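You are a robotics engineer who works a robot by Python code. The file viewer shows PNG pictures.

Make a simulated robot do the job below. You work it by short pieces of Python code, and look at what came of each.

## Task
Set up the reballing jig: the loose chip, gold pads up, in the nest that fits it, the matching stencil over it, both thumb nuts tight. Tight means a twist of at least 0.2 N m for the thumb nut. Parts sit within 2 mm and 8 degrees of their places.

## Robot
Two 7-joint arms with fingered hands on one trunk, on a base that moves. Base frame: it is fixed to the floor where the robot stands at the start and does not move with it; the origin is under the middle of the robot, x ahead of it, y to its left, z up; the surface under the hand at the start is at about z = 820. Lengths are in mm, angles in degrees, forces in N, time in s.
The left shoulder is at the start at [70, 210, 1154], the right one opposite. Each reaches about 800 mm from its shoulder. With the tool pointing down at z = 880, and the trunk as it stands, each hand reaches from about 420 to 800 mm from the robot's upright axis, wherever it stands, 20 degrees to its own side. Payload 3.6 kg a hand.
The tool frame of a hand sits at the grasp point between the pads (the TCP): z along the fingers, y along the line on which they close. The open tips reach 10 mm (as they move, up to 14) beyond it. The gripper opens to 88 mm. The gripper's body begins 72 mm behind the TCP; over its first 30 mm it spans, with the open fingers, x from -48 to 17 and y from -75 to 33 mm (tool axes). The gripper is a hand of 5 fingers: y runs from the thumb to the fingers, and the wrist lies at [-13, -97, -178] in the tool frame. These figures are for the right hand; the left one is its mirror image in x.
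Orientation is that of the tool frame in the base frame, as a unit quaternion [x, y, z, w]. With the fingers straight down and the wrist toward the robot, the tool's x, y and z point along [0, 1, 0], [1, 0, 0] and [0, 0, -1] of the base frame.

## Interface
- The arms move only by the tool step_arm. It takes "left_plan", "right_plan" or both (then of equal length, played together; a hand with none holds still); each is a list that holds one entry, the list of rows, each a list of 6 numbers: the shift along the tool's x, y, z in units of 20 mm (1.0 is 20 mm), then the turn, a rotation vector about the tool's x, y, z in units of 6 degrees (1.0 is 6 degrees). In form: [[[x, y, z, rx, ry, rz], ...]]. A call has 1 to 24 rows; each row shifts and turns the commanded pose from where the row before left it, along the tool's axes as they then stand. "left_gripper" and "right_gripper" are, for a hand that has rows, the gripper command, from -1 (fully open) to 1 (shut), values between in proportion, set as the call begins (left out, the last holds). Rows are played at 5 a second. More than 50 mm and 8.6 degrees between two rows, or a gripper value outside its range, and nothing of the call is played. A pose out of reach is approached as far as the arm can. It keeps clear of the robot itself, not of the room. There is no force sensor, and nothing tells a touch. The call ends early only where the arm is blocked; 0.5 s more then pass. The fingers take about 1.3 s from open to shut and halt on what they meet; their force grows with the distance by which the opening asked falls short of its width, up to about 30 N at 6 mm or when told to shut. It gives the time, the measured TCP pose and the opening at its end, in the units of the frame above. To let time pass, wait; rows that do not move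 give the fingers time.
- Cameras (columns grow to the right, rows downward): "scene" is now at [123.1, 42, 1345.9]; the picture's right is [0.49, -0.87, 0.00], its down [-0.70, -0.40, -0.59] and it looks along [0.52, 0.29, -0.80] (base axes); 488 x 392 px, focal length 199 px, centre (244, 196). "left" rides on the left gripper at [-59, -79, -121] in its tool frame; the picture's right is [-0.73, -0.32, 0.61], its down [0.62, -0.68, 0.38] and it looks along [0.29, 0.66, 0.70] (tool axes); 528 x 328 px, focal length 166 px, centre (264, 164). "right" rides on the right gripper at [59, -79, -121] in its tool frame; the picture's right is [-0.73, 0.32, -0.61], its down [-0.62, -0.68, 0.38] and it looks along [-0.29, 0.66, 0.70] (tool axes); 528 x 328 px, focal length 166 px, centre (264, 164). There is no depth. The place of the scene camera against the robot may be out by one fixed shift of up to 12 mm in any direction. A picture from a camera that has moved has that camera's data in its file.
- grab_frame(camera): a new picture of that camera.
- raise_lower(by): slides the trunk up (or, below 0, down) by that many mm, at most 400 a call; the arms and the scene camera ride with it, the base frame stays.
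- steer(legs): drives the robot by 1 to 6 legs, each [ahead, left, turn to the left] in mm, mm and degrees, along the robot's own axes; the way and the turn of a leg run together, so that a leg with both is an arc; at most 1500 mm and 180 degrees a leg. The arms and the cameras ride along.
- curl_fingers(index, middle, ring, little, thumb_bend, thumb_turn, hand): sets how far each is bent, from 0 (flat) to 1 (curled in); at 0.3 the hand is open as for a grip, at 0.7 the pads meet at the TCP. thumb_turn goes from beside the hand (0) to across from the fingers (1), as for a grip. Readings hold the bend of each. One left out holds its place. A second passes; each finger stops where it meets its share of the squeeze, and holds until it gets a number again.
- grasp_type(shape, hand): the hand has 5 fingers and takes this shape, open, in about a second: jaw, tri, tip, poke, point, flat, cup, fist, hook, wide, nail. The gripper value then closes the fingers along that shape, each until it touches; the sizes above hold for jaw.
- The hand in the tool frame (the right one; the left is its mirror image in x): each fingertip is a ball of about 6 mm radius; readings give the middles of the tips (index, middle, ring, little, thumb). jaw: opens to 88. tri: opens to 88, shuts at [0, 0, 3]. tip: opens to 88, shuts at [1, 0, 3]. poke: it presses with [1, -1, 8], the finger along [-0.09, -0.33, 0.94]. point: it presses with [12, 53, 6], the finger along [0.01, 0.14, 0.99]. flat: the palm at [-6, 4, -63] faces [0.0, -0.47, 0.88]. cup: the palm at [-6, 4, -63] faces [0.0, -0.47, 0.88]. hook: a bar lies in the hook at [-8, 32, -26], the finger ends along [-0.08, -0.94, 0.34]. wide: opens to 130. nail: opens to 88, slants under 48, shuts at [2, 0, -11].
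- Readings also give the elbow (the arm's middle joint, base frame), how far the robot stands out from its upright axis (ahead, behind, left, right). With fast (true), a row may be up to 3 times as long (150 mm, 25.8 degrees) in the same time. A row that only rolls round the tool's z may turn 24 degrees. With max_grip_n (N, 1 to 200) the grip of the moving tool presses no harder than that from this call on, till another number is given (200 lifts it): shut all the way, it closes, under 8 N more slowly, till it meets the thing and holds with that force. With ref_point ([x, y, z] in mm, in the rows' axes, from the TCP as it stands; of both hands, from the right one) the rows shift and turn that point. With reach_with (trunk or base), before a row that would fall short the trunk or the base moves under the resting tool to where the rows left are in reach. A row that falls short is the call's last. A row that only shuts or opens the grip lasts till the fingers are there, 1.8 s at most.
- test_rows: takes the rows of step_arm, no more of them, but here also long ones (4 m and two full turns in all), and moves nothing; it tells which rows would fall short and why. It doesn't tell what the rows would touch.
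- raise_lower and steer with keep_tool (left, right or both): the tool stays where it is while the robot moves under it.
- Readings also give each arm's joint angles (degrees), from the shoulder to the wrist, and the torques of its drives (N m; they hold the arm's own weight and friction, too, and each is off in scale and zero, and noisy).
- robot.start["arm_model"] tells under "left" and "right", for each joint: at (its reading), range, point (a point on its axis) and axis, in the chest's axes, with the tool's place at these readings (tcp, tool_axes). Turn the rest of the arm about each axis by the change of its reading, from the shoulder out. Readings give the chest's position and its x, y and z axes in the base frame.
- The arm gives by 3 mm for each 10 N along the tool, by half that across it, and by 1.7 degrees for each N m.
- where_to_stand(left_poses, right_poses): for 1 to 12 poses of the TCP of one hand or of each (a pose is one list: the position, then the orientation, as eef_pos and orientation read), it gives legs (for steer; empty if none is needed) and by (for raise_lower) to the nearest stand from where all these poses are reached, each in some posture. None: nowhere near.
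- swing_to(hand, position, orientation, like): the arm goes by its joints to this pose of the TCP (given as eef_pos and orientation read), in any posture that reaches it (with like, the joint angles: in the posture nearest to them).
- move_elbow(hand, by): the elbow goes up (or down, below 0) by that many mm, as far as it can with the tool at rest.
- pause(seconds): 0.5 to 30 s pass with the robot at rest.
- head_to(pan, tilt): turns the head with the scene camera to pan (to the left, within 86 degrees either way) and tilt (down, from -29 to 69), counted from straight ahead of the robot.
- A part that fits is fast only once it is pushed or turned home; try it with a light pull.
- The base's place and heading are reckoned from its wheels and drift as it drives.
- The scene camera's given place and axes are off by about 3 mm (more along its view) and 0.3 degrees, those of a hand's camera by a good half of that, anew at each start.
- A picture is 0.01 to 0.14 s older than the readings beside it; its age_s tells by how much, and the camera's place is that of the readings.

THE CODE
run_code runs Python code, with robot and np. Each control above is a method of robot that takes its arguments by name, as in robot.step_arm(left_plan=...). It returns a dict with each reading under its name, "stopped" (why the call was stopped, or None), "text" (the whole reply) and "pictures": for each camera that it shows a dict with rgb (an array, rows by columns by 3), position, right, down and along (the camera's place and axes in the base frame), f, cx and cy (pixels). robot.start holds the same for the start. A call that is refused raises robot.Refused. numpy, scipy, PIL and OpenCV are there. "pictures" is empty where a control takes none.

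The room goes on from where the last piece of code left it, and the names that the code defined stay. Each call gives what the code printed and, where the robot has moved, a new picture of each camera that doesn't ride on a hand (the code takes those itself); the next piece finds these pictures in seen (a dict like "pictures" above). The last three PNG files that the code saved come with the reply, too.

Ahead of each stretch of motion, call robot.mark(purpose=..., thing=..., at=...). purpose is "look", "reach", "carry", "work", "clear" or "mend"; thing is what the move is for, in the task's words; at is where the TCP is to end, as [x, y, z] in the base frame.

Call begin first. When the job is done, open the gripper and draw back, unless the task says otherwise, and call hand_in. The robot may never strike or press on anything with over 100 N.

Request:
begin()

```text
The code runs in /workdir/runs/start0.
time: 0.0
left_eef_pos: [343.8, 454.1, 1077.8]
left_orientation: [0.708, 0.707, 0.0, 0.001]
left_gripper_width: 87.7
left_shape: jaw
left_bend: [0.3, 0.3, 0.3, 0.3, 0.3, 0.97]
left_fingertips: [[-5.3, 49.3, 1.7], [9.6, 50.4, 3.0], [22.3, 50.3, 0.1], [36.2, 48.0, -15.9], [0.6, -50.5, 1.8]]
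left_joint angles: [-66.4, 67.9, 95.1, 125.7, 89.8, -80.9, 13.8]
left_joint torques: [1.53, 4.75, 6.73, -0.37, -0.13, 0.37, 0.01]
left_elbow: [-13.3, 505.9, 1121.4]
right_eef_pos: [566.4, 42.5, 1150.5]
right_orientation: [0.707, 0.707, -0.001, 0.0]
right_gripper_width: 87.5
right_shape: jaw
right_bend: [0.3, 0.3, 0.3, 0.3, 0.3, 0.97]
right_fingertips: [[4.4, 49.2, 1.9], [-9.0, 49.6, 3.7], [-22.6, 50.7, 0.2], [-35.9, 47.3, -15.9], [-0.6, -50.1, 0.9]]
right_joint angles: [118.5, 9.9, -96.4, 80.0, 82.9, -80.8, 71.2]
right_joint torques: [13.14, 2.19, 6.36, -3.3, -0.41, 0.02, 0.0]
right_elbow: [343.7, -235.1, 1300.3]
trunk travel left (down, up): [-689.0, 251.0]
robot x, y, heading: [0.7, 0.6, -0.2]
stands out: [631.0, 267.0, 565.0, 296.0]
chest position: [1.7, 1.0, 1153.7]
chest axes: [[1.0, 0.0, -0.002], [0.0, 1.0, -0.0017], [0.002, 0.0017, 1.0]]
head pan, tilt: [29.4, 53.4]
at 0 s; pictures: scene
```

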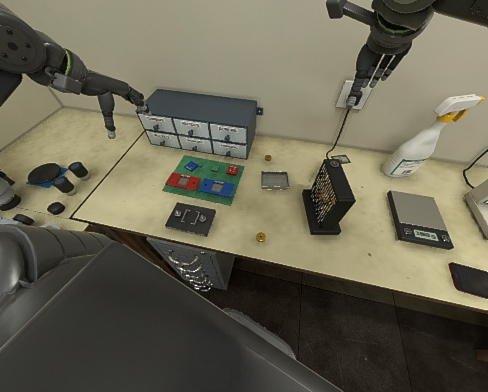

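```python
from PIL import Image
import cv2, json
print(robot.start.keys())
def show(p,name,box=None,scale=3):
    im=Image.fromarray(p['rgb'].astype(np.uint8))
    if box: im=im.crop(box)
    im=im.resize((int(im.width*scale),int(im.height*scale)),Image.LANCZOS); im.save(name)
P={}
for c in ['scene','left','right']:
    r=robot.grab_frame(camera=c)
    P[c]=r['pictures'][c]
    print(c,{k:v for k,v in P[c].items() if k!='rgb'})
show(P['scene'],'s.png',(130,120,370,270),6)
show(P['left'],'l.png',None,2.5)
show(P['right'],'r.png',None,2.5)
print(robot.start['arm_model'])
```

```text
dict_keys(['stopped', 'text', 'time', 'left_eef_pos', 'left_orientation', 'left_gripper_width', 'left_shape', 'left_bend', 'left_fingertips', 'left_joint angles', 'left_joint torques', 'left_elbow', 'right_eef_pos', 'right_orientation', 'right_gripper_width', 'right_shape', 'right_bend', 'right_fingertips', 'right_joint angles', 'right_joint torques', 'right_elbow', 'trunk travel left (down, up)', 'robot x, y, heading', 'stands out', 'chest position', 'chest axes', 'head pan, tilt', 'pictures', 'arm_model'])
scene {'position': array([ 123.1,   42. , 1345.9]), 'right': array([ 4.909e-01, -8.712e-01,  5.000e-04]), 'down': array([-0.7005, -0.3951, -0.5943]), 'along': array([ 0.5179,  0.2914, -0.8043]), 'f': 199.4, 'cx': 244.0, 'cy': 196.0, 'age_s': 0.026}
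left {'position': array([ 263.9,  396. , 1197.5]), 'right': array([-0.3229, -0.7268, -0.6062]), 'down': array([-0.681 ,  0.6232, -0.3845]), 'along': array([ 0.6572,  0.2886, -0.6962]), 'f': 166.2, 'cx': 264.0, 'cy': 164.0, 'age_s': 0.025}
right {'position': array([ 487.7,  101.6, 1272.5]), 'right': array([ 0.324 , -0.7244,  0.6085]), 'down': array([-0.6813, -0.6248, -0.3813]), 'along': array([ 0.6564, -0.291 , -0.696 ]), 'f': 166.2, 'cx': 264.0, 'cy': 164.0, 'age_s': 0.047}
{'left': {'at': [-66.39, 67.92, 95.1, 125.72, 89.8, -80.94, 13.84], 'range': [[-66.0, 170.0], [-23.0, 147.0], [-147.0, 147.0], [2.0, 144.0], [-164.0, 164.0], [-81.0, 81.0], [-172.0, 172.0]], 'point': [[67.7, 140.4, 0.5], [67.7, 208.3, 0.6], [36.0, 293.6, -13.1], [-14.3, 503.5, -32.1], [71.3, 509.6, 14.5], [241.2, 462.5, 104.7], [274.5, 462.5, 61.0]], 'axis': [[0.0, -1.0, -0.0017], [0.4023, 0.0016, -0.9155], [0.3441, -0.9269, 0.1496], [0.4761, 0.0349, -0.8787], [-0.8579, 0.2379, -0.4554], [-0.1915, -0.9705, -0.1462], [-0.6059, -0.0003, 0.7955]], 'slides': [False, False, False, False, False, False, False], 'tcp': [339.0, 450.0, -72.6], 'tool_axes': [[0.0012, 1.0, 0.0014], [1.0, -0.0013, 0.0052], [0.0052, 0.0013, -1.0]]}, 'right': {'at': [118.46, 9.88, -96.38, 80.03, 82.93, -80.83, 71.21], 'range': [[-66.0, 170.0], [-23.0, 147.0], [-147.0, 147.0], [2.0, 144.0], [-164.0, 164.0], [-81.0, 81.0], [-172.0, 172.0]], 'point': [[67.7, -144.3, 0.0], [67.7, -212.3, -0.1], [147.3, -228.1, 43.3], [339.0, -236.6, 144.0], [395.4, -159.4, 163.8], [464.6, 25.6, 177.2], [497.8, 25.7, 133.3]], 'axis': [[0.0, -1.0, -0.0017], [0.4783, 0.0015, -0.8782], [0.8652, -0.1724, 0.4709], [-0.4586, 0.1079, 0.8821], [0.3496, 0.9345, 0.0674], [0.7544, -0.3234, 0.5713], [0.6042, 0.0019, -0.7968]], 'slides': [False, False, False, False,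 False, False, False], 'tcp': [562.0, 38.6, -0.3], 'tool_axes': [[0.0, 1.0, 0.0024], [1.0, 0.0, 0.003], [0.003, 0.0024, -1.0]]}}
at 0 s; pictures: s.png, l.png, r.png
```

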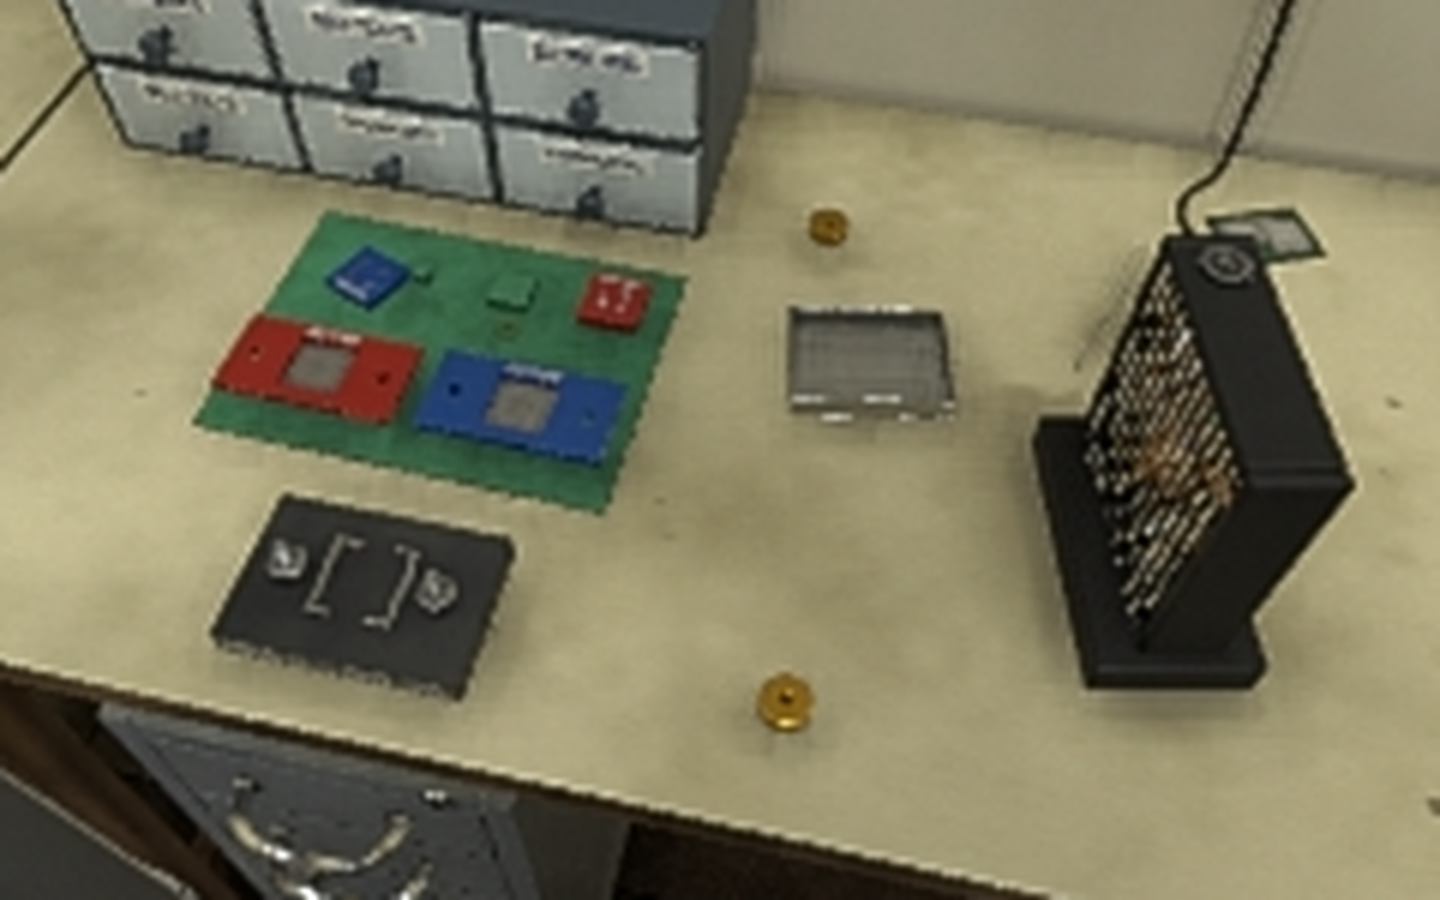

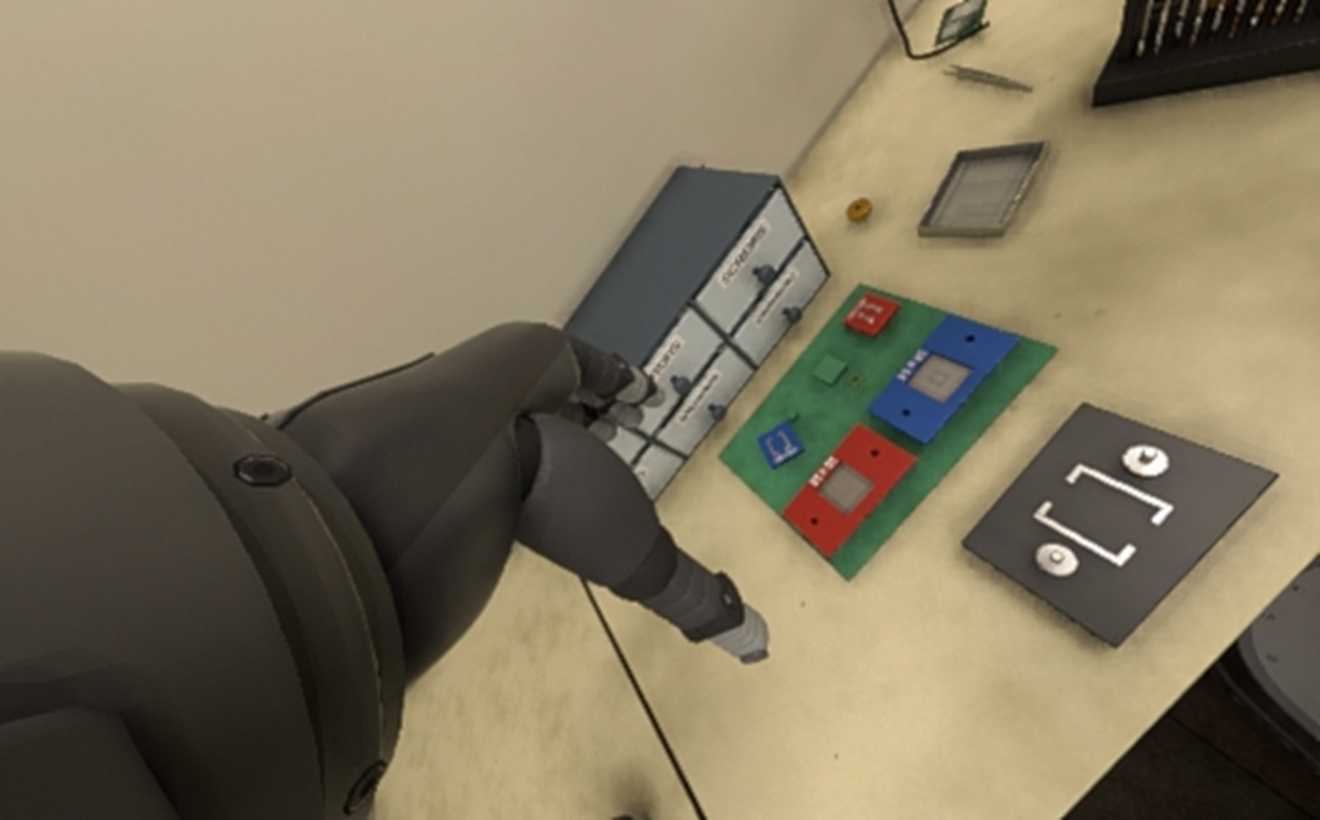

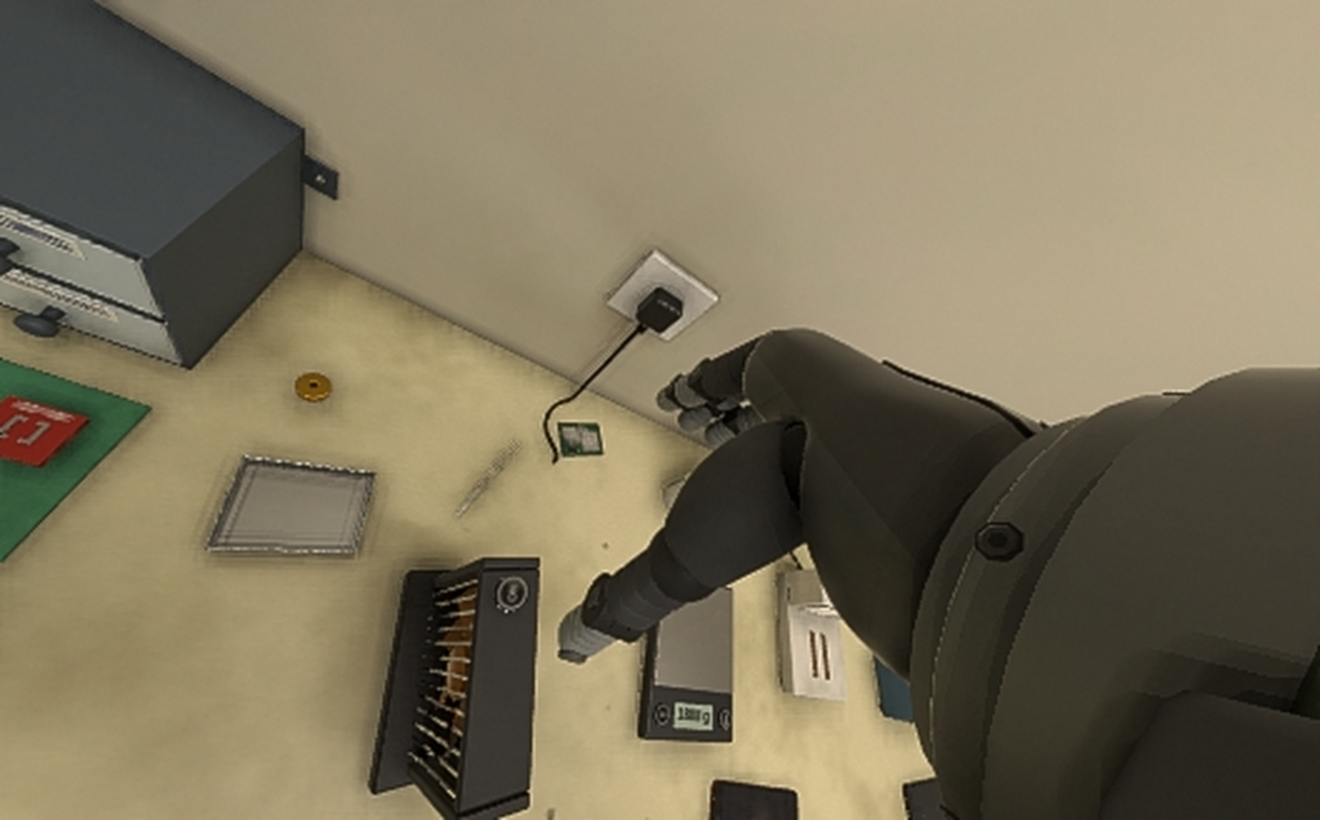

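```python
show(P['left'],'l1.png',(280,105,430,240),9)
show(P['left'],'l2.png',(375,150,525,270),9)
show(P['scene'],'s1.png',(155,145,255,240),12)
```

```text
at 0 s; pictures: l1.png, l2.png, s1.png
```

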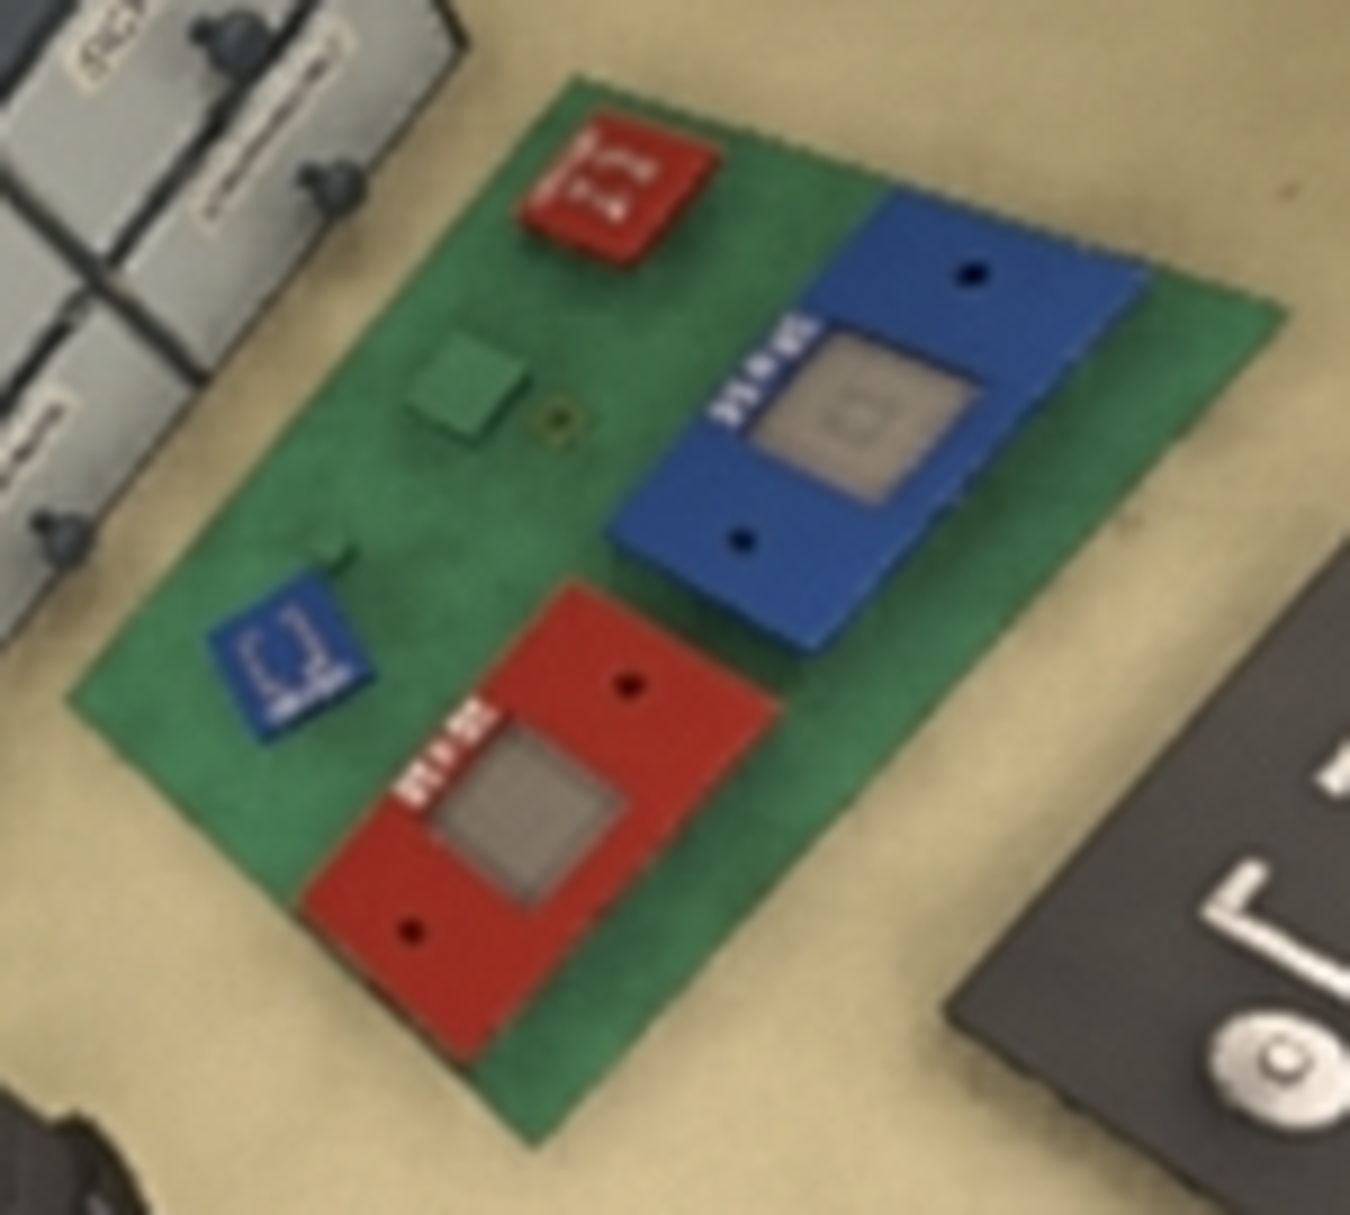

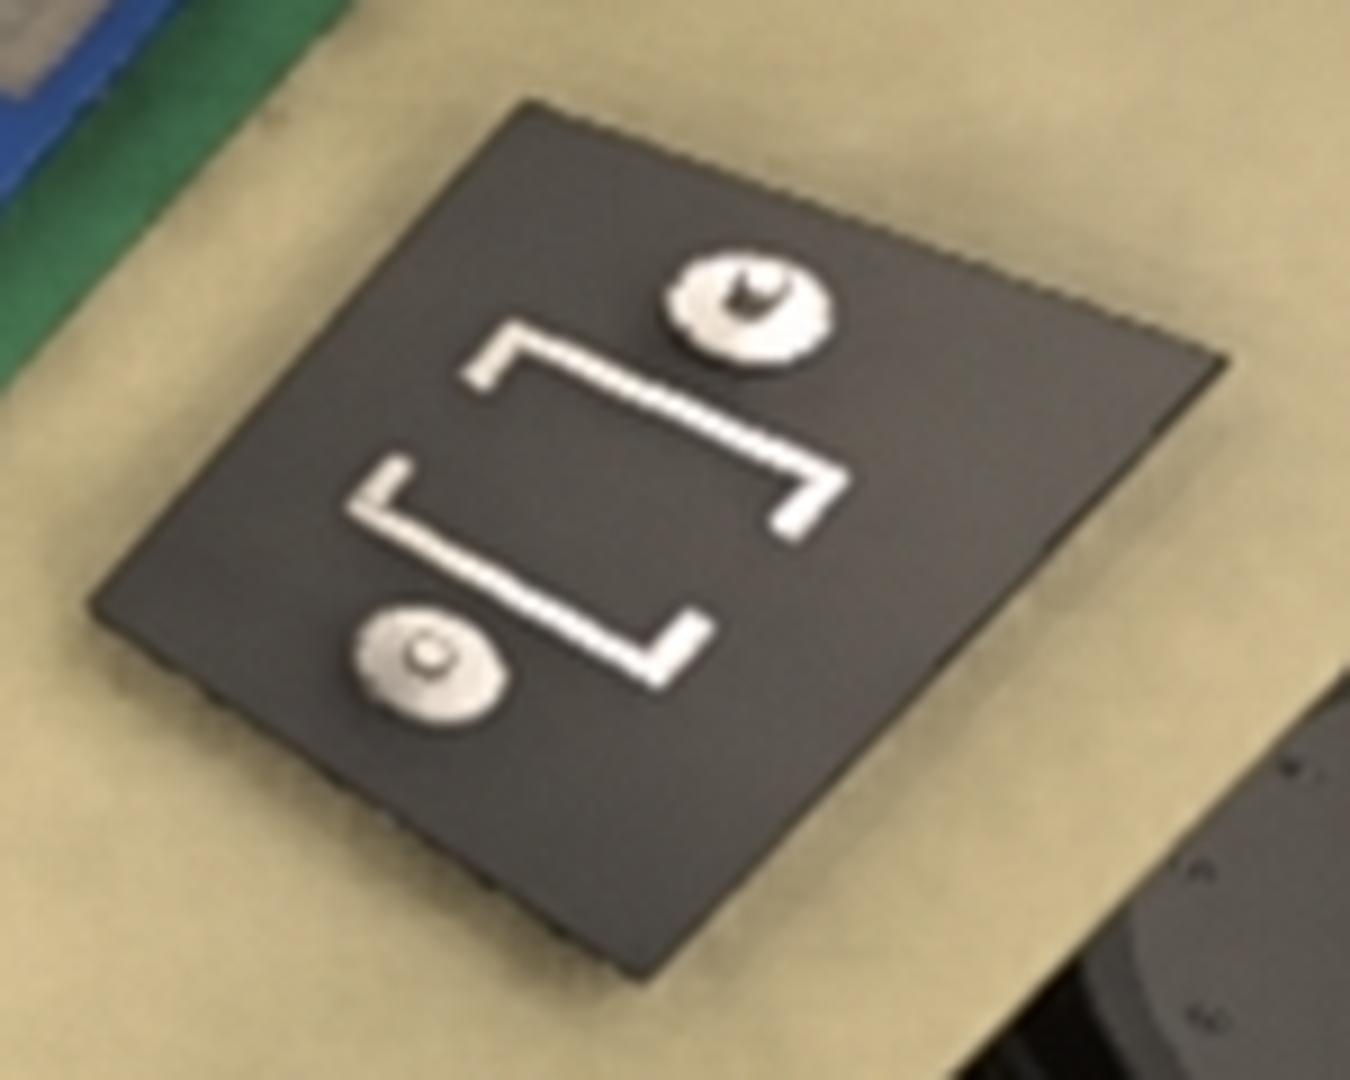

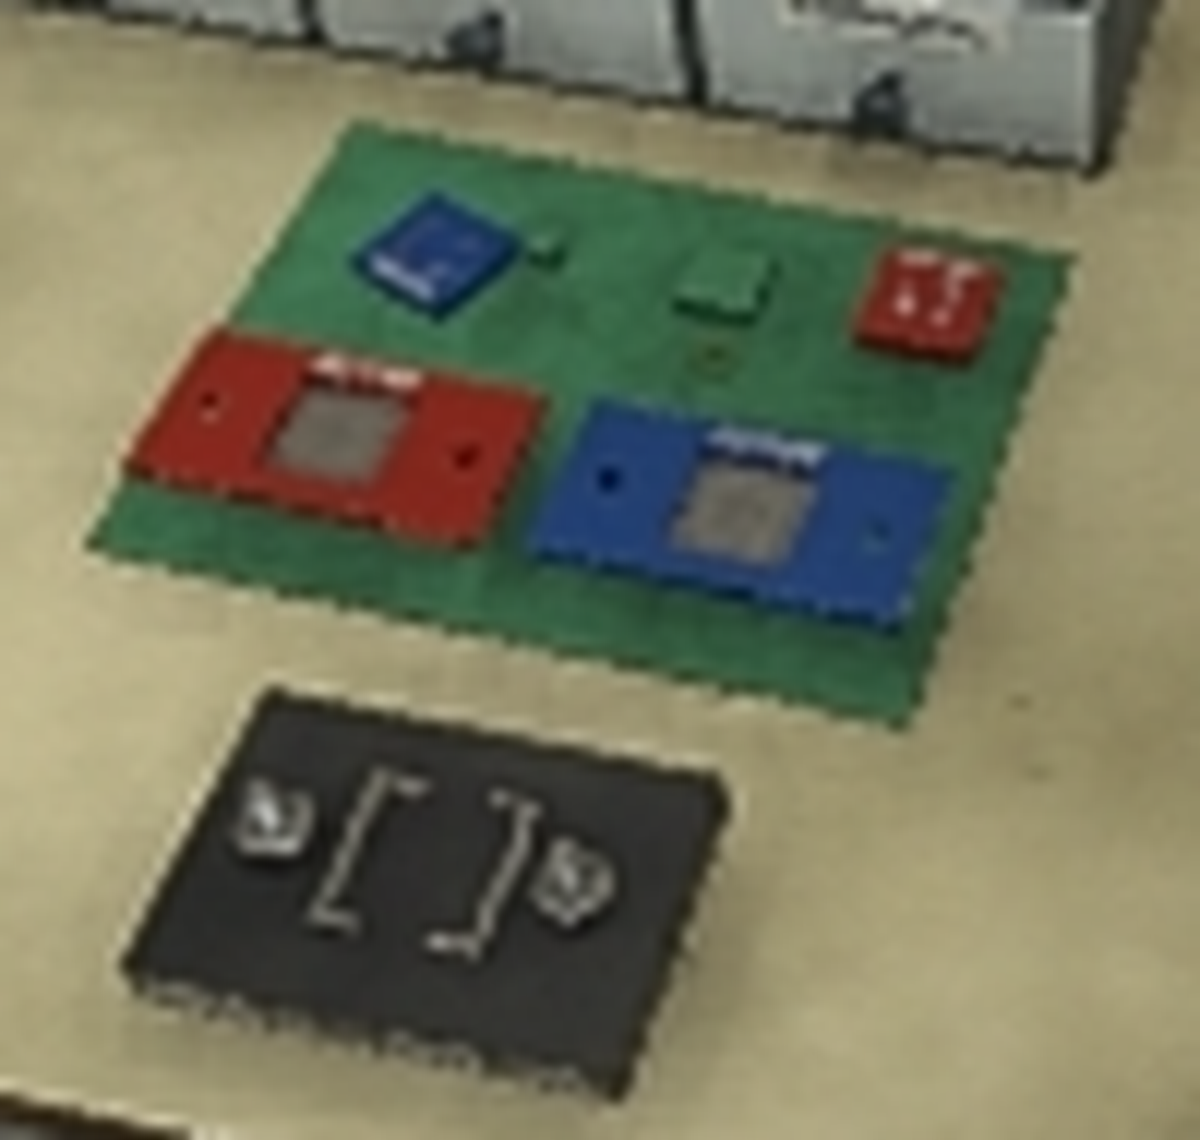

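```python
from scipy.spatial.transform import Rotation as Rot
def ray(p,u,v):
    d=p['along']+p['right']*(u-p['cx'])/p['f']+p['down']*(v-p['cy'])/p['f']
    return p['position'],d/np.linalg.norm(d)
def onz(p,u,v,z):
    o,d=ray(p,u,v); return o+d*(z-o[2])/d[2]
def proj(p,X):
    X=np.asarray(X,float)-p['position']
    z=X@p['along']
    return np.stack([p['cx']+p['f']*(X@p['right'])/z,p['cy']+p['f']*(X@p['down'])/z],-1)
def tri(obs):
    A=np.zeros((3,3));b=np.zeros(3)
    for p,u,v in obs:
        o,d=ray(p,u,v);M=np.eye(3)-np.outer(d,d);A+=M;b+=M@o
    X=np.linalg.solve(A,b)
    return X,[np.round(proj(p,X)-[u,v],2) for p,u,v in obs]
def ortho(p,c,half,z,s=6,name=None,grid=10):
    # up = +x, left=+y
    hx,hy=(half,half) if np.isscalar(half) else half
    xs=c[0]+hx-(np.arange(int(2*hx*s))+.5)/s; ys=c[1]+hy-(np.arange(int(2*hy*s))+.5)/s
    X,Y=np.meshgrid(xs,ys,indexing='ij')
    uv=proj(p,np.stack([X,Y,np.full_like(X,z)],-1))-0.5
    im=cv2.remap(p['rgb'].astype(np.uint8),uv[...,0].astype(np.float32),uv[...,1].astype(np.float32),cv2.INTER_CUBIC)
    im=np.ascontiguousarray(im)
    if grid:
        for x in np.arange(np.ceil((c[0]-hx)/grid)*grid,c[0]+hx,grid):
            r=int((c[0]+hx-x)*s); cv2.line(im,(0,r),(12,r),(255,255,0),1); cv2.putText(im,str(int(x)),(14,r+4),0,0.4,(255,255,0),1)
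        for y in np.arange(np.ceil((c[1]-hy)/grid)*grid,c[1]+hy,grid):
            q=int((c[1]+hy-y)*s); cv2.line(im,(q,0),(q,12),(255,255,0),1); cv2.putText(im,str(int(y)),(q-12,24),0,0.4,(255,255,0),1)
    if name: Image.fromarray(im).save(name)
    return im
L=lambda x,y:(P['left'],280+x/9,105+y/9)
L2=lambda x,y:(P['left'],375+x/9,150+y/9)
S=lambda x,y:(P['scene'],155+x/12,145+y/12)
pts={'mat fr':[L(578,73),S(1075,255)],'mat fl':[L(66,697),S(350,120)],'mat nr':[L(1290,310),S(910,728)],'mat nl':[L(533,1148),S(85,545)],
'chip':[L(560,420),S(711,360)],'riser':[L(470,385),S(725,280)],'riser s':[L(330,548),S(545,242)],
'bh r':[L(971,273),S(875,533)],'bh l':[L(741,540),S(608,480)],'rh r':[L(629,685),S(463,457)],'rh l':[L(411,931),S(209,403)],
'red nest':[L(618,180),S(930,297)],'blue nest':[L(290,655),S(437,252)],
'jig fl':[L2(88,603),S(270,688)],'jig fr':[L2(527,98),S(724,778)],'jig nr':[L2(1230,358),S(628,1075)],'jig nl':[L2(642,982),S(122,962)],
'stud l':[L2(428,652),S(258,805)],'stud r':[L2(765,286),S(565,860)],
'nut far':[(P['left'],859/2.5,209/2.5),(P['scene'],130+828/6,120+226/6),(P['right'],313/2.5,385/2.5)]}
for k,o in pts.items():
    X,e=tri(o);print(k,X.round(1),e)
print(onz(P['scene'],130+786/6,120+698/6,830))
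ortho(P['left'],(470,330),(160,130),828,4,'o1.png',20)
ortho(P['scene'],(470,330),(160,130),828,4,'o2.png',20);
```

```text
mat fr [564.3 289.7 834.4] [array([-0.84, -1.1 ]), array([-0.43,  0.92])]
mat fl [495.9 504.9 846.7] [array([-0.59, -1.05]), array([-0.46,  0.72])]
mat nr [399.9 245.5 831.8] [array([-0.56, -0.76]), array([-0.33,  0.43])]
mat nl [336.9 463.9 842.8] [array([-0.11, -0.39]), array([-0.19,  0.14])]
chip [475.2 358.1 838.9] [array([-0.45, -0.7 ]), array([-0.3 ,  0.48])]
riser [497.2 368.1 845. ] [array([-0.74, -1.1 ]), array([-0.46,  0.79])]
riser s [482.5 421.3 847. ] [array([-0.71, -1.18]), array([-0.5 ,  0.79])]
bh r [438.2 279.1 849. ] [array([-0.62, -0.89]), array([-0.37,  0.56])]
bh l [417.5 350.4 850.7] [array([-0.51, -0.86]), array([-0.37,  0.49])]
rh r [404.  388.1 852.4] [array([-0.44, -0.84]), array([-0.37,  0.44])]
rh l [383.7 457.5 856.3] [array([-0.26, -0.68]), array([-0.32,  0.31])]
red nest [514.6 309.1 851.8] [array([-0.88, -1.21]), array([-0.47,  0.91])]
blue nest [463.4 445.7 847.9] [array([-0.63, -1.16]), array([-0.51,  0.72])]
jig fl [321.5 384.4 851.1] [array([-0.3 , -0.68]), array([-0.3 ,  0.25])]
jig fr [356.4 271.3 848. ] [array([-0.55, -0.78]), array([-0.33,  0.38])]
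jig nr [280.6 246.9 844.7] [array([-1.09, -1.33]), array([-0.51,  0.46])]
jig nl [245.4 362.6 851.8] [array([-0.19, -0.4 ]), array([-0.15,  0.1 ])]
stud l [289.1 352.8 867.9] [array([0.21, 0.35]), array([ 0.14, -0.09])]
stud r [311.1 281.6 867.6] [array([-0.46, -0.65]), array([-0.26,  0.26])]
nut far [644.3 232.8 836.5] [array([-1.06, -0.81]), array([0.24, 0.98]), array([-1.  , -0.11])]
[356.39825044 118.56837415 830.        ]
at 0 s; pictures: o1.png, o2.png
```

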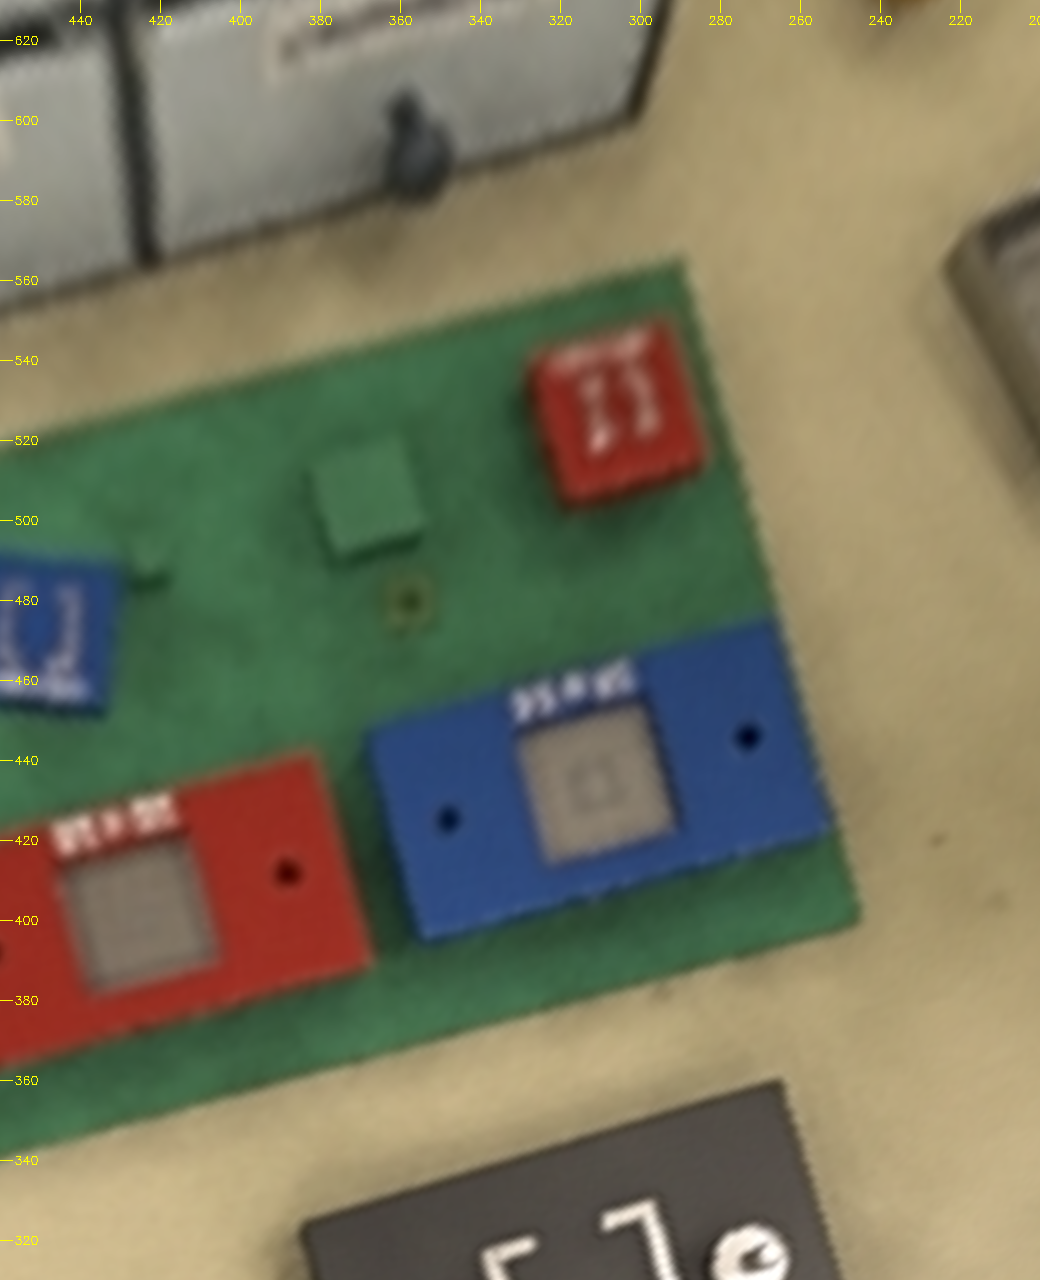

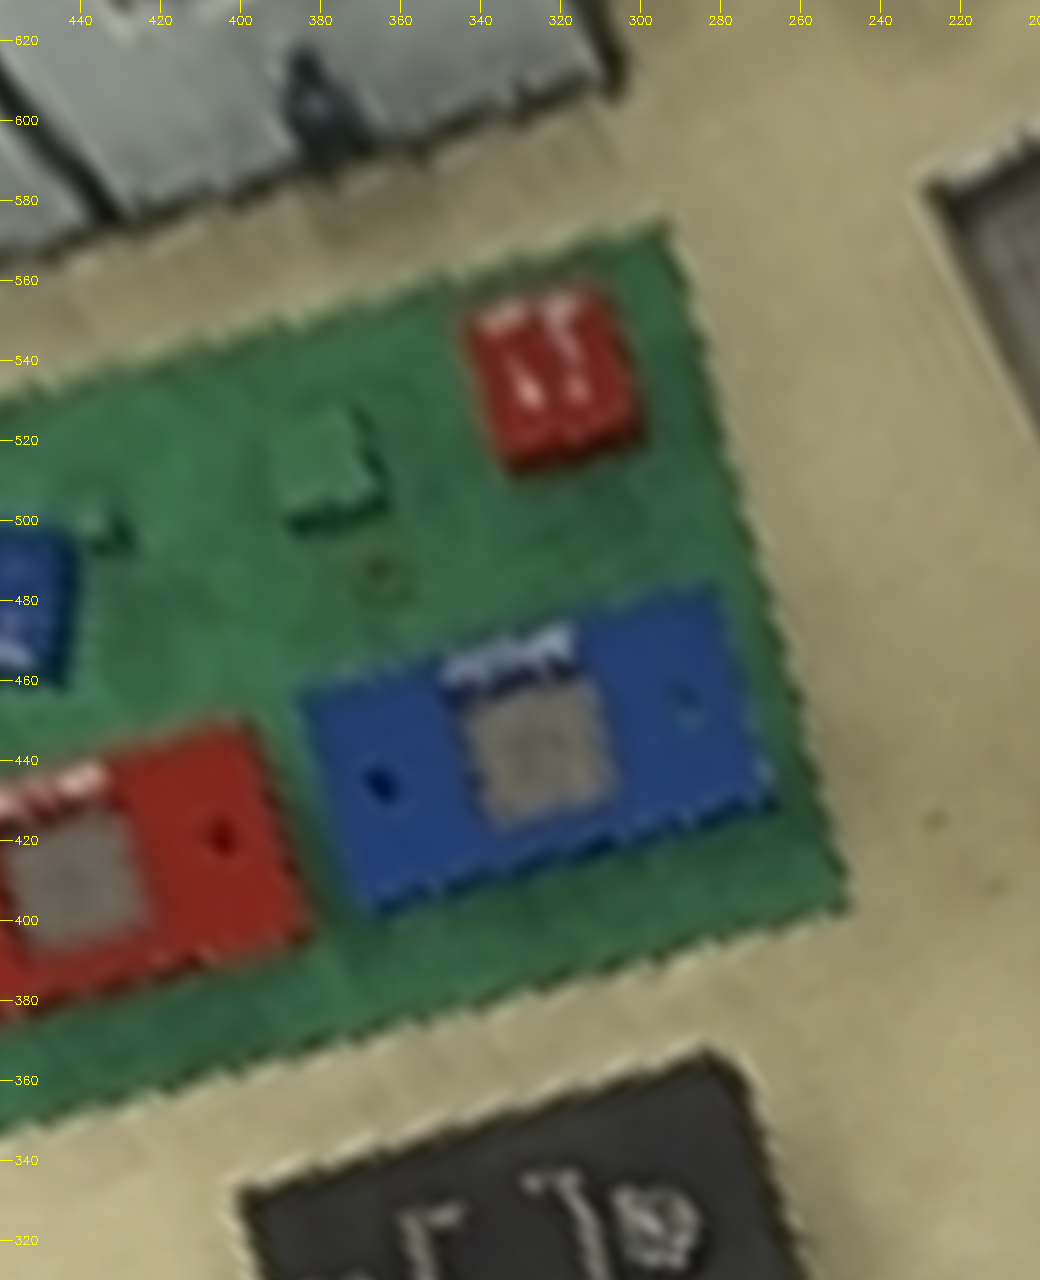

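```python
from scipy.optimize import least_squares
AM=robot.start['arm_model']
def fk(hand,q,full=False):
    m=AM[hand]; R=np.eye(3); t=np.zeros(3); pts=[]
    for i in range(7):
        a=np.array(m['axis'][i]);a=a/np.linalg.norm(a);p=np.array(m['point'][i])
        pts.append(R@p+t)
        Ri=Rot.from_rotvec(a*np.radians(q[i]-m['at'][i])).as_matrix()
        t=t+R@(p-Ri@p); R=R@Ri
    T=np.array(m['tool_axes']).T
    if full: return R@np.array(m['tcp'])+t,R@T,pts
    return R@np.array(m['tcp'])+t,R@T
def Rdown(yaw):
    return Rot.from_euler('z',yaw,degrees=True).as_matrix()@np.array([[0,1,0],[1,0,0],[0,0,-1.]])
def ik(hand,pos,R,q0,margin=3):
    rg=np.array(AM[hand]['range']);lo=rg[:,0]+margin;hi=rg[:,1]-margin
    q0=np.clip(q0,lo+.01,hi-.01)
    def f(q):
        p,Rr=fk(hand,q)
        return np.r_[p-pos,200*Rot.from_matrix(Rr@R.T).as_rotvec(),0.003*(q-q0)]
    s=least_squares(f,q0,bounds=(lo,hi),max_nfev=40)
    return s.x,np.linalg.norm(s.fun[:6])
sc=P['scene']
for uv in [(70,218),(130,230),(300,270),(488,312),(256,135),(400,150),(60,107)]:
    print(uv,onz(sc,*uv,820).round(0))
for uv in [(1062,818),(1320,552)]:
    print(onz(P['left'],uv[0]/2.5,uv[1]/2.5,820).round(0))
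import time
t=time.time()
def yawrange(hand,pos,y0,q0):
    q,e=ik(hand,pos,Rdown(y0),q0)
    if e>2: return None
    out=[]
    for s in (-1,1):
        qq=q.copy();y=y0
        while abs(y-y0)<200:
            q2,e=ik(hand,pos,Rdown(y+s*10),qq)
            if e>2:break
            qq=q2;y+=s*10
        out.append(y)
    return out
ql=np.array(AM['left']['at']);qr=np.array(AM['right']['at'])
for dz in (0,120):
  for xy in [(300,315),(400,200),(450,100),(500,100),(500,200),(550,0),(600,100)]:
    pos=np.array([xy[0],xy[1],860-1154-dz])
    print(dz,xy,yawrange('left',pos,-30,ql),yawrange('right',pos,40,qr))
print(time.time()-t)
```

```text
(70, 218) [130. 651. 820.]
(130, 230) [191. 461. 820.]
(300, 270) [326.  -9. 820.]
(488, 312) [ 448. -418.  820.]
(256, 135) [767. 346. 820.]
(400, 150) [ 962. -194.  820.]
(60, 107) [ 491. 1282.  820.]
[190. 441. 820.]
[245. 258. 820.]
0 (300, 315) [-230, -30] None
0 (400, 200) [-130, 20] [10, 150]
0 (450, 100) None [-30, 160]
0 (500, 100) None [-40, 140]
0 (500, 200) [-80, 10] [0, 110]
0 (550, 0) None [-70, 130]
0 (600, 100) None [-30, 90]
120 (300, 315) [-230, 70] None
120 (400, 200) None [0, 130]
120 (450, 100) None [-30, 150]
120 (500, 100) None [-30, 120]
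120 (500, 200) None [10, 90]
120 (550, 0) None [-70, 110]
120 (600, 100) None [-10, 70]
42.57970571517944
at 0 s; pictures: none, as the robot has not moved
```

```python
def rodr(a,th):
    K=np.array([[0,-a[2],a[1]],[a[2],0,-a[0]],[-a[1],a[0],0]])
    return np.eye(3)+np.sin(th)*K+(1-np.cos(th))*K@K
MM={h:dict(ax=np.array(AM[h]['axis'])/np.linalg.norm(AM[h]['axis'],axis=1)[:,None],pt=np.array(AM[h]['point']),at=np.array(AM[h]['at']),rg=np.array(AM[h]['range']),tcp=np.array(AM[h]['tcp']),T=Rot.from_matrix(np.array(AM[h]['tool_axes']).T).as_matrix()) for h in AM}
def fkj(hand,q):
    m=MM[hand];R=np.eye(3);t=np.zeros(3);ps=np.zeros((7,3));as_=np.zeros((7,3))
    for i in range(7):
        ps[i]=R@m['pt'][i]+t;as_[i]=R@m['ax'][i]
        Ri=rodr(m['ax'][i],np.radians(q[i]-m['at'][i]))
        t=t+R@(m['pt'][i]-Ri@m['pt'][i]);R=R@Ri
    p=R@m['tcp']+t
    J=np.r_[np.cross(as_,p-ps).T,200*as_.T]
    return p,R@m['T'],J,ps
def ik(hand,pos,R,q0,margin=2,it=40):
    rg=MM[hand]['rg'];lo=rg[:,0]+margin;hi=rg[:,1]-margin
    q=np.clip(np.array(q0,float),lo,hi)
    for k in range(it):
        p,Rr,J,_=fkj(hand,q)
        e=np.r_[pos-p,200*cv2.Rodrigues(R@Rr.T)[0].ravel()]
        if np.linalg.norm(e)<0.2:break
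        free=np.ones(7)
        for _ in range(3):
            Jf=J*free
            dq=np.degrees(Jf.T@np.linalg.solve(Jf@Jf.T+100*np.eye(6),e))
            bad=((q>=hi-1e-6)&(dq>0))|((q<=lo+1e-6)&(dq<0))
            if not bad.any():break
            free[bad]=0
        m=np.abs(dq).max()
        if m>15:dq*=15/m
        q=np.clip(q+dq,lo,hi)
    return q,np.linalg.norm(e)
rng=np.random.default_rng(0)
seeds={'left':[np.array(s,float) for s in [(0,40,60,80,60,-40,0),(30,30,30,60,0,0,0),(-20,60,80,100,80,-60,0),(60,30,90,80,90,-50,0),(20,50,60,60,-90,50,100)]]}
print(fkj('left',ql)[0],fkj('right',qr)[0])
for h in AM: print(h,np.round(fkj(h,np.zeros(7))[3]),fkj(h,np.zeros(7))[0])
def sols(hand,pos,R,n=12):
    rg=MM[hand]['rg'];out=[]
    for i in range(n):
        q0=rg[:,0]+(rg[:,1]-rg[:,0])*(0.2+0.6*rng.random(7))
        q,e=ik(hand,pos,R,q0,it=60)
        if e<1: out.append(q)
    return out
t=time.time()
for s in sols('left',np.array([450,250,-320.]),Rdown(-20)): print(s.round(0),fkj('left',s)[3][3].round(0))
print()
for s in sols('right',np.array([450,-250,-320.]),Rdown(20)): print(s.round(0),fkj('right',s)[3][3].round(0))
print(time.time()-t)
```

```text
[339.  450.  -72.6] [ 5.62e+02  3.86e+01 -3.00e-01]
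left [[  68.  140.    0.]
 [  68.  208.    1.]
 [  68.  208.  -91.]
 [  97.  209. -306.]
 [  68.  209. -399.]
 [  69.  209. -597.]
 [  69.  209. -652.]] [  39.61635182  196.99927723 -797.76310844]
right [[  68. -144.    0.]
 [  68. -212.   -0.]
 [  68. -212.  -92.]
 [  98. -212. -307.]
 [  69. -211. -400.]
 [  69. -211. -598.]
 [  69. -211. -653.]] [  39.81168295 -198.16217634 -798.40094403]
[  2.  36.  -4. 122.  39. -78.   4.] [ 106.  389. -246.]
[  2.  37.  -5. 122.  39. -78.   4.] [ 106.  390. -245.]
[   7.   54.  -19.  122. -137.   66. -161.] [ 119.  451. -182.]
[ -59.  126.   19.  122. -161.   26.  -86.] [243. 451.  74.]
[-64. 120.  27. 122.  28. -29.  80.] [226. 468.  50.]
[  2.  36.  -4. 122.  38. -79.   3.] [ 106.  387. -248.]
[ 16.  64. -33. 122.  45. -58.  28.] [ 134.  476. -136.]

[ 12.  60. -27. 123.  44. -62.  25.] [ 129. -470. -158.]
[  2.  36.  -4. 123.  38. -79.   4.] [ 108. -389. -249.]
[  93.   71. -122.  123.   39.  -38.   58.] [ 193. -493.  -10.]
[  2.  36.  -5. 123.  38. -79.   4.] [ 108. -389. -249.]
[  2.  37.  -5. 123.  38. -78.   5.] [ 108. -393. -246.]
[  2.  36.  -5. 123.  38. -79.   4.] [ 108. -389. -249.]
[  2.  36.  -5. 123.  38. -79.   4.] [ 108. -392. -247.]
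0.5687057971954346
at 0 s; pictures: none, as the robot has not moved
```

```python
qn={'left':np.array([16,64,-33,122,45,-58,28.]),'right':np.array([12,60,-27,123,44,-62,25.])}
def feas(hand,pos,yaws):
    s='';q=qn[hand]
    for y in yaws:
        best=None
        for q0 in [q,qn[hand],np.array([50,40,-60,90,40,-40,30.]),np.array([-20,60,60,100,80,-60,0.]),np.array([60,30,-30,60,0,-40,0.])]:
            qq,e=ik(hand,pos,Rdown(y),q0,it=40)
            if e<1:best=qq;break
        if best is None:s+='.'
        else:
            s+='#' if np.abs(best-q).max()<35 else '+'
            q=best
    return s
yaws=np.arange(-180,181,15)
print(yaws)
t=time.time()
for dz in (0,120):
  for xy in [(300,315),(400,315),(400,200),(450,100),(500,100),(500,200),(500,315),(550,0),(600,200)]:
    pos=np.array([xy[0],xy[1],860-1154-dz])
    print(dz,xy,feas('left',pos,yaws),feas('right',pos,yaws))
print(time.time()-t)
```

```text
[-180 -165 -150 -135 -120 -105  -90  -75  -60  -45  -30  -15    0   15
   30   45   60   75   90  105  120  135  150  165  180]
0 (300, 315) .+#########...........+## ..................+......
0 (400, 315) .+##########+#+++##....+# .........................
0 (400, 200) +#######++#######......+# ............+#####+####..
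0 (450, 100) +#######+##########.....+ ..........+############..
0 (500, 100) ..+#####++#########...... ..........+######+####...
0 (500, 200) ...+#####++########...... ............+#######.....
0 (500, 315) ....+#####++#######...+.. .........................
0 (550, 0) ....+#############....... .......+########+####....
0 (600, 200) .....+####++#######...... ..............+#.........
120 (300, 315) +########++####+#......+# .........................
120 (400, 315) +########++########...+## .........................
120 (400, 200) +#######+#####+##......+# ............+#####+###...
120 (450, 100) +#######+######.+#.....+# ..........+############..
120 (500, 100) ..+######+#####+####..... ..........+######+###....
120 (500, 200) ..+######+######+####.... .............+#####......
120 (500, 315) ....+#####+###########+.. .........................
120 (550, 0) .....+#########+##....... ........+#######+###.....
120 (600, 200) ......+############...... .........................
65.75164842605591
at 0 s; pictures: none, as the robot has not moved
```

```python
def torobot(X,head,base=(0,0),cz=1154):
    c,s=np.cos(np.radians(head)),np.sin(np.radians(head));x,y=X[0]-base[0],X[1]-base[1]
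    return np.array([c*x+s*y,-s*x+c*y,X[2]-cz])
for h,X,q in [('left',[340.7,451,1081],ql),('right',[563.7,39.6,1153.5],qr)]:
    for hd in range(0,36,5):
        q,e=ik(h,torobot(X,hd),Rdown(-hd),q,margin=0);print(h,hd,q.round(0),round(e,1))
yaws=np.arange(-180,181,15)
for hd in (25,32):
  for n,X in dict(studL=(290,352,865),studR=(311,280,865),nest=(470,448,825),chip=(480,358,825),sten=(432,312,835),nutF=(655,230,830),nutN=(360,118,830)).items():
    p=torobot(X,hd);print(hd,n,p.round(0),feas('left',p,yaws),feas('right',p,yaws))
```

```text
left 0 [-66.  68.  95. 125.  90. -81.  14.] 0.6
left 5 [-66.  76.  91. 124.  89. -78.  16.] 0.0
left 10 [-66.  84.  88. 122.  89. -75.  17.] 0.1
left 15 [-66.  93.  86. 119.  89. -71.  19.] 0.0
left 20 [-66. 101.  83. 116.  90. -68.  19.] 0.1
left 25 [-66. 109.  81. 113.  91. -64.  19.] 0.0
left 30 [-66. 117.  79. 109.  93. -61.  18.] 0.0
left 35 [-66. 126.  78. 104.  95. -58.  17.] 0.0
right 0 [118.   9. -96.  79.  83. -81.  71.] 0.0
right 5 [ 121.   16. -100.   85.   84.  -81.   74.] 0.0
right 10 [ 124.   23. -104.   91.   85.  -81.   77.] 0.0
right 15 [ 128.   29. -108.   96.   86.  -81.   79.] 0.0
right 20 [ 132.   35. -113.  101.   87.  -81.   81.] 0.0
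right 25 [ 138.   41. -119.  105.   88.  -81.   83.] 0.0
right 30 [ 145.   46. -127.  110.   89.  -81.   84.] 0.1
right 35 [ 155.   51. -136.  114.   90.  -81.   85.] 0.1
25 studL [ 412.  196. -289.] +#######++########.....+# ............+#####+####..
25 studR [ 400.  122. -289.] +######++########......+# ...........+############.
25 nest [ 615.  207. -329.] ......+############...... .........................
25 chip [ 586.  122. -329.] .....+############....... ...........+#######......
25 sten [ 523.  100. -319.] ...+#####+#########...... ..........+#####++###....
25 nutF [ 691.  -68. -324.] ......................... .........+######.........
25 nutN [ 376.  -45. -324.] +######+##++#####......+# +#####...+########+######
32 studL [ 432.  145. -289.] +#######+#########.....+# ...........+######+####..
32 studR [ 412.   73. -289.] +######++#########.....+# +........+###############
32 nest [ 636.  131. -329.] ......+###########....... ............+###.........
32 chip [ 597.   49. -329.] .....+############....... .........+######+##......
32 sten [ 532.   36. -319.] ...+#####+##+#####....... ........+#######++####...
32 nutF [ 677. -152. -324.] ......................... ........+########........
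32 nutN [ 368.  -91. -324.] +######+##+####........+# +#####....+######++######
at 0 s; pictures: none, as the robot has not moved
```

```python
S6=lambda x,y:(P['scene'],130+x/6,120+y/6)
Rr=lambda x,y:(P['right'],x/2.5,y/2.5)
Ll=lambda x,y:(P['left'],x/2.5,y/2.5)
for k,o in {'top fl':[S6(1168,238),Rr(483,560)],'top fr':[S6(1252,238),Rr(540,560)],'top nr':[S6(1342,465),Rr(530,793)],'base fl':[S6(1035,422),Rr(405,573),Ll(1095,88)],'base nl':[S6(1088,655),Rr(372,785)],
 'cab top fr':[S6(700,40),Rr(143,260),Ll(779,180)],'cab bot fr':[S6(700,236),Rr(188,368),Ll(829,276)],'cab top br':[Rr(303,128),Ll(680,167)],'mat fr':[Rr(152,408),Ll(860,284)],'nutF':[Rr(313,385),Ll(859,209)],
 'tray':[Rr(246,457),Ll(920,222)]}.items():
    X,e=tri(o);print(k,X.round(0),e)
show(P['scene'],'s.png',None,3)
```

```text
top fl [559.  47. 987.] [array([0.08, 0.02]), array([-0.16, -0.03])]
top fr [577.  15. 987.] [array([ 0.32, -0.01]), array([-0.46, -0.1 ])]
top nr [471. -44. 988.] [array([ 0.77, -0.03]), array([-1.14, -0.13])]
base fl [554.  71. 847.] [array([0.16, 0.53]), array([-0.61, -0.05]), array([-0.64, -0.54])]
base nl [435.   2. 851.] [array([0.86, 0.15]), array([-1.46, -0.16])]
cab top fr [605. 301. 965.] [array([0.6 , 2.02]), array([-2.89, -2.15]), array([-1.33, -1.34])]
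cab bot fr [606. 301. 827.] [array([0.26, 1.23]), array([-1.54, -0.95]), array([-0.73, -0.93])]
cab top br [758. 344. 961.] [array([0.11, 1.12]), array([-0.61, -0.22])]
mat fr [570. 288. 822.] [array([-0.01,  0.35]), array([-0.23, -0.03])]
nutF [646. 232. 832.] [array([-0.01,  0.69]), array([-0.57, -0.05])]
tray [570. 217. 837.] [array([-0.04,  0.55]), array([-0.47, -0.01])]
at 0 s; pictures: s.png
```

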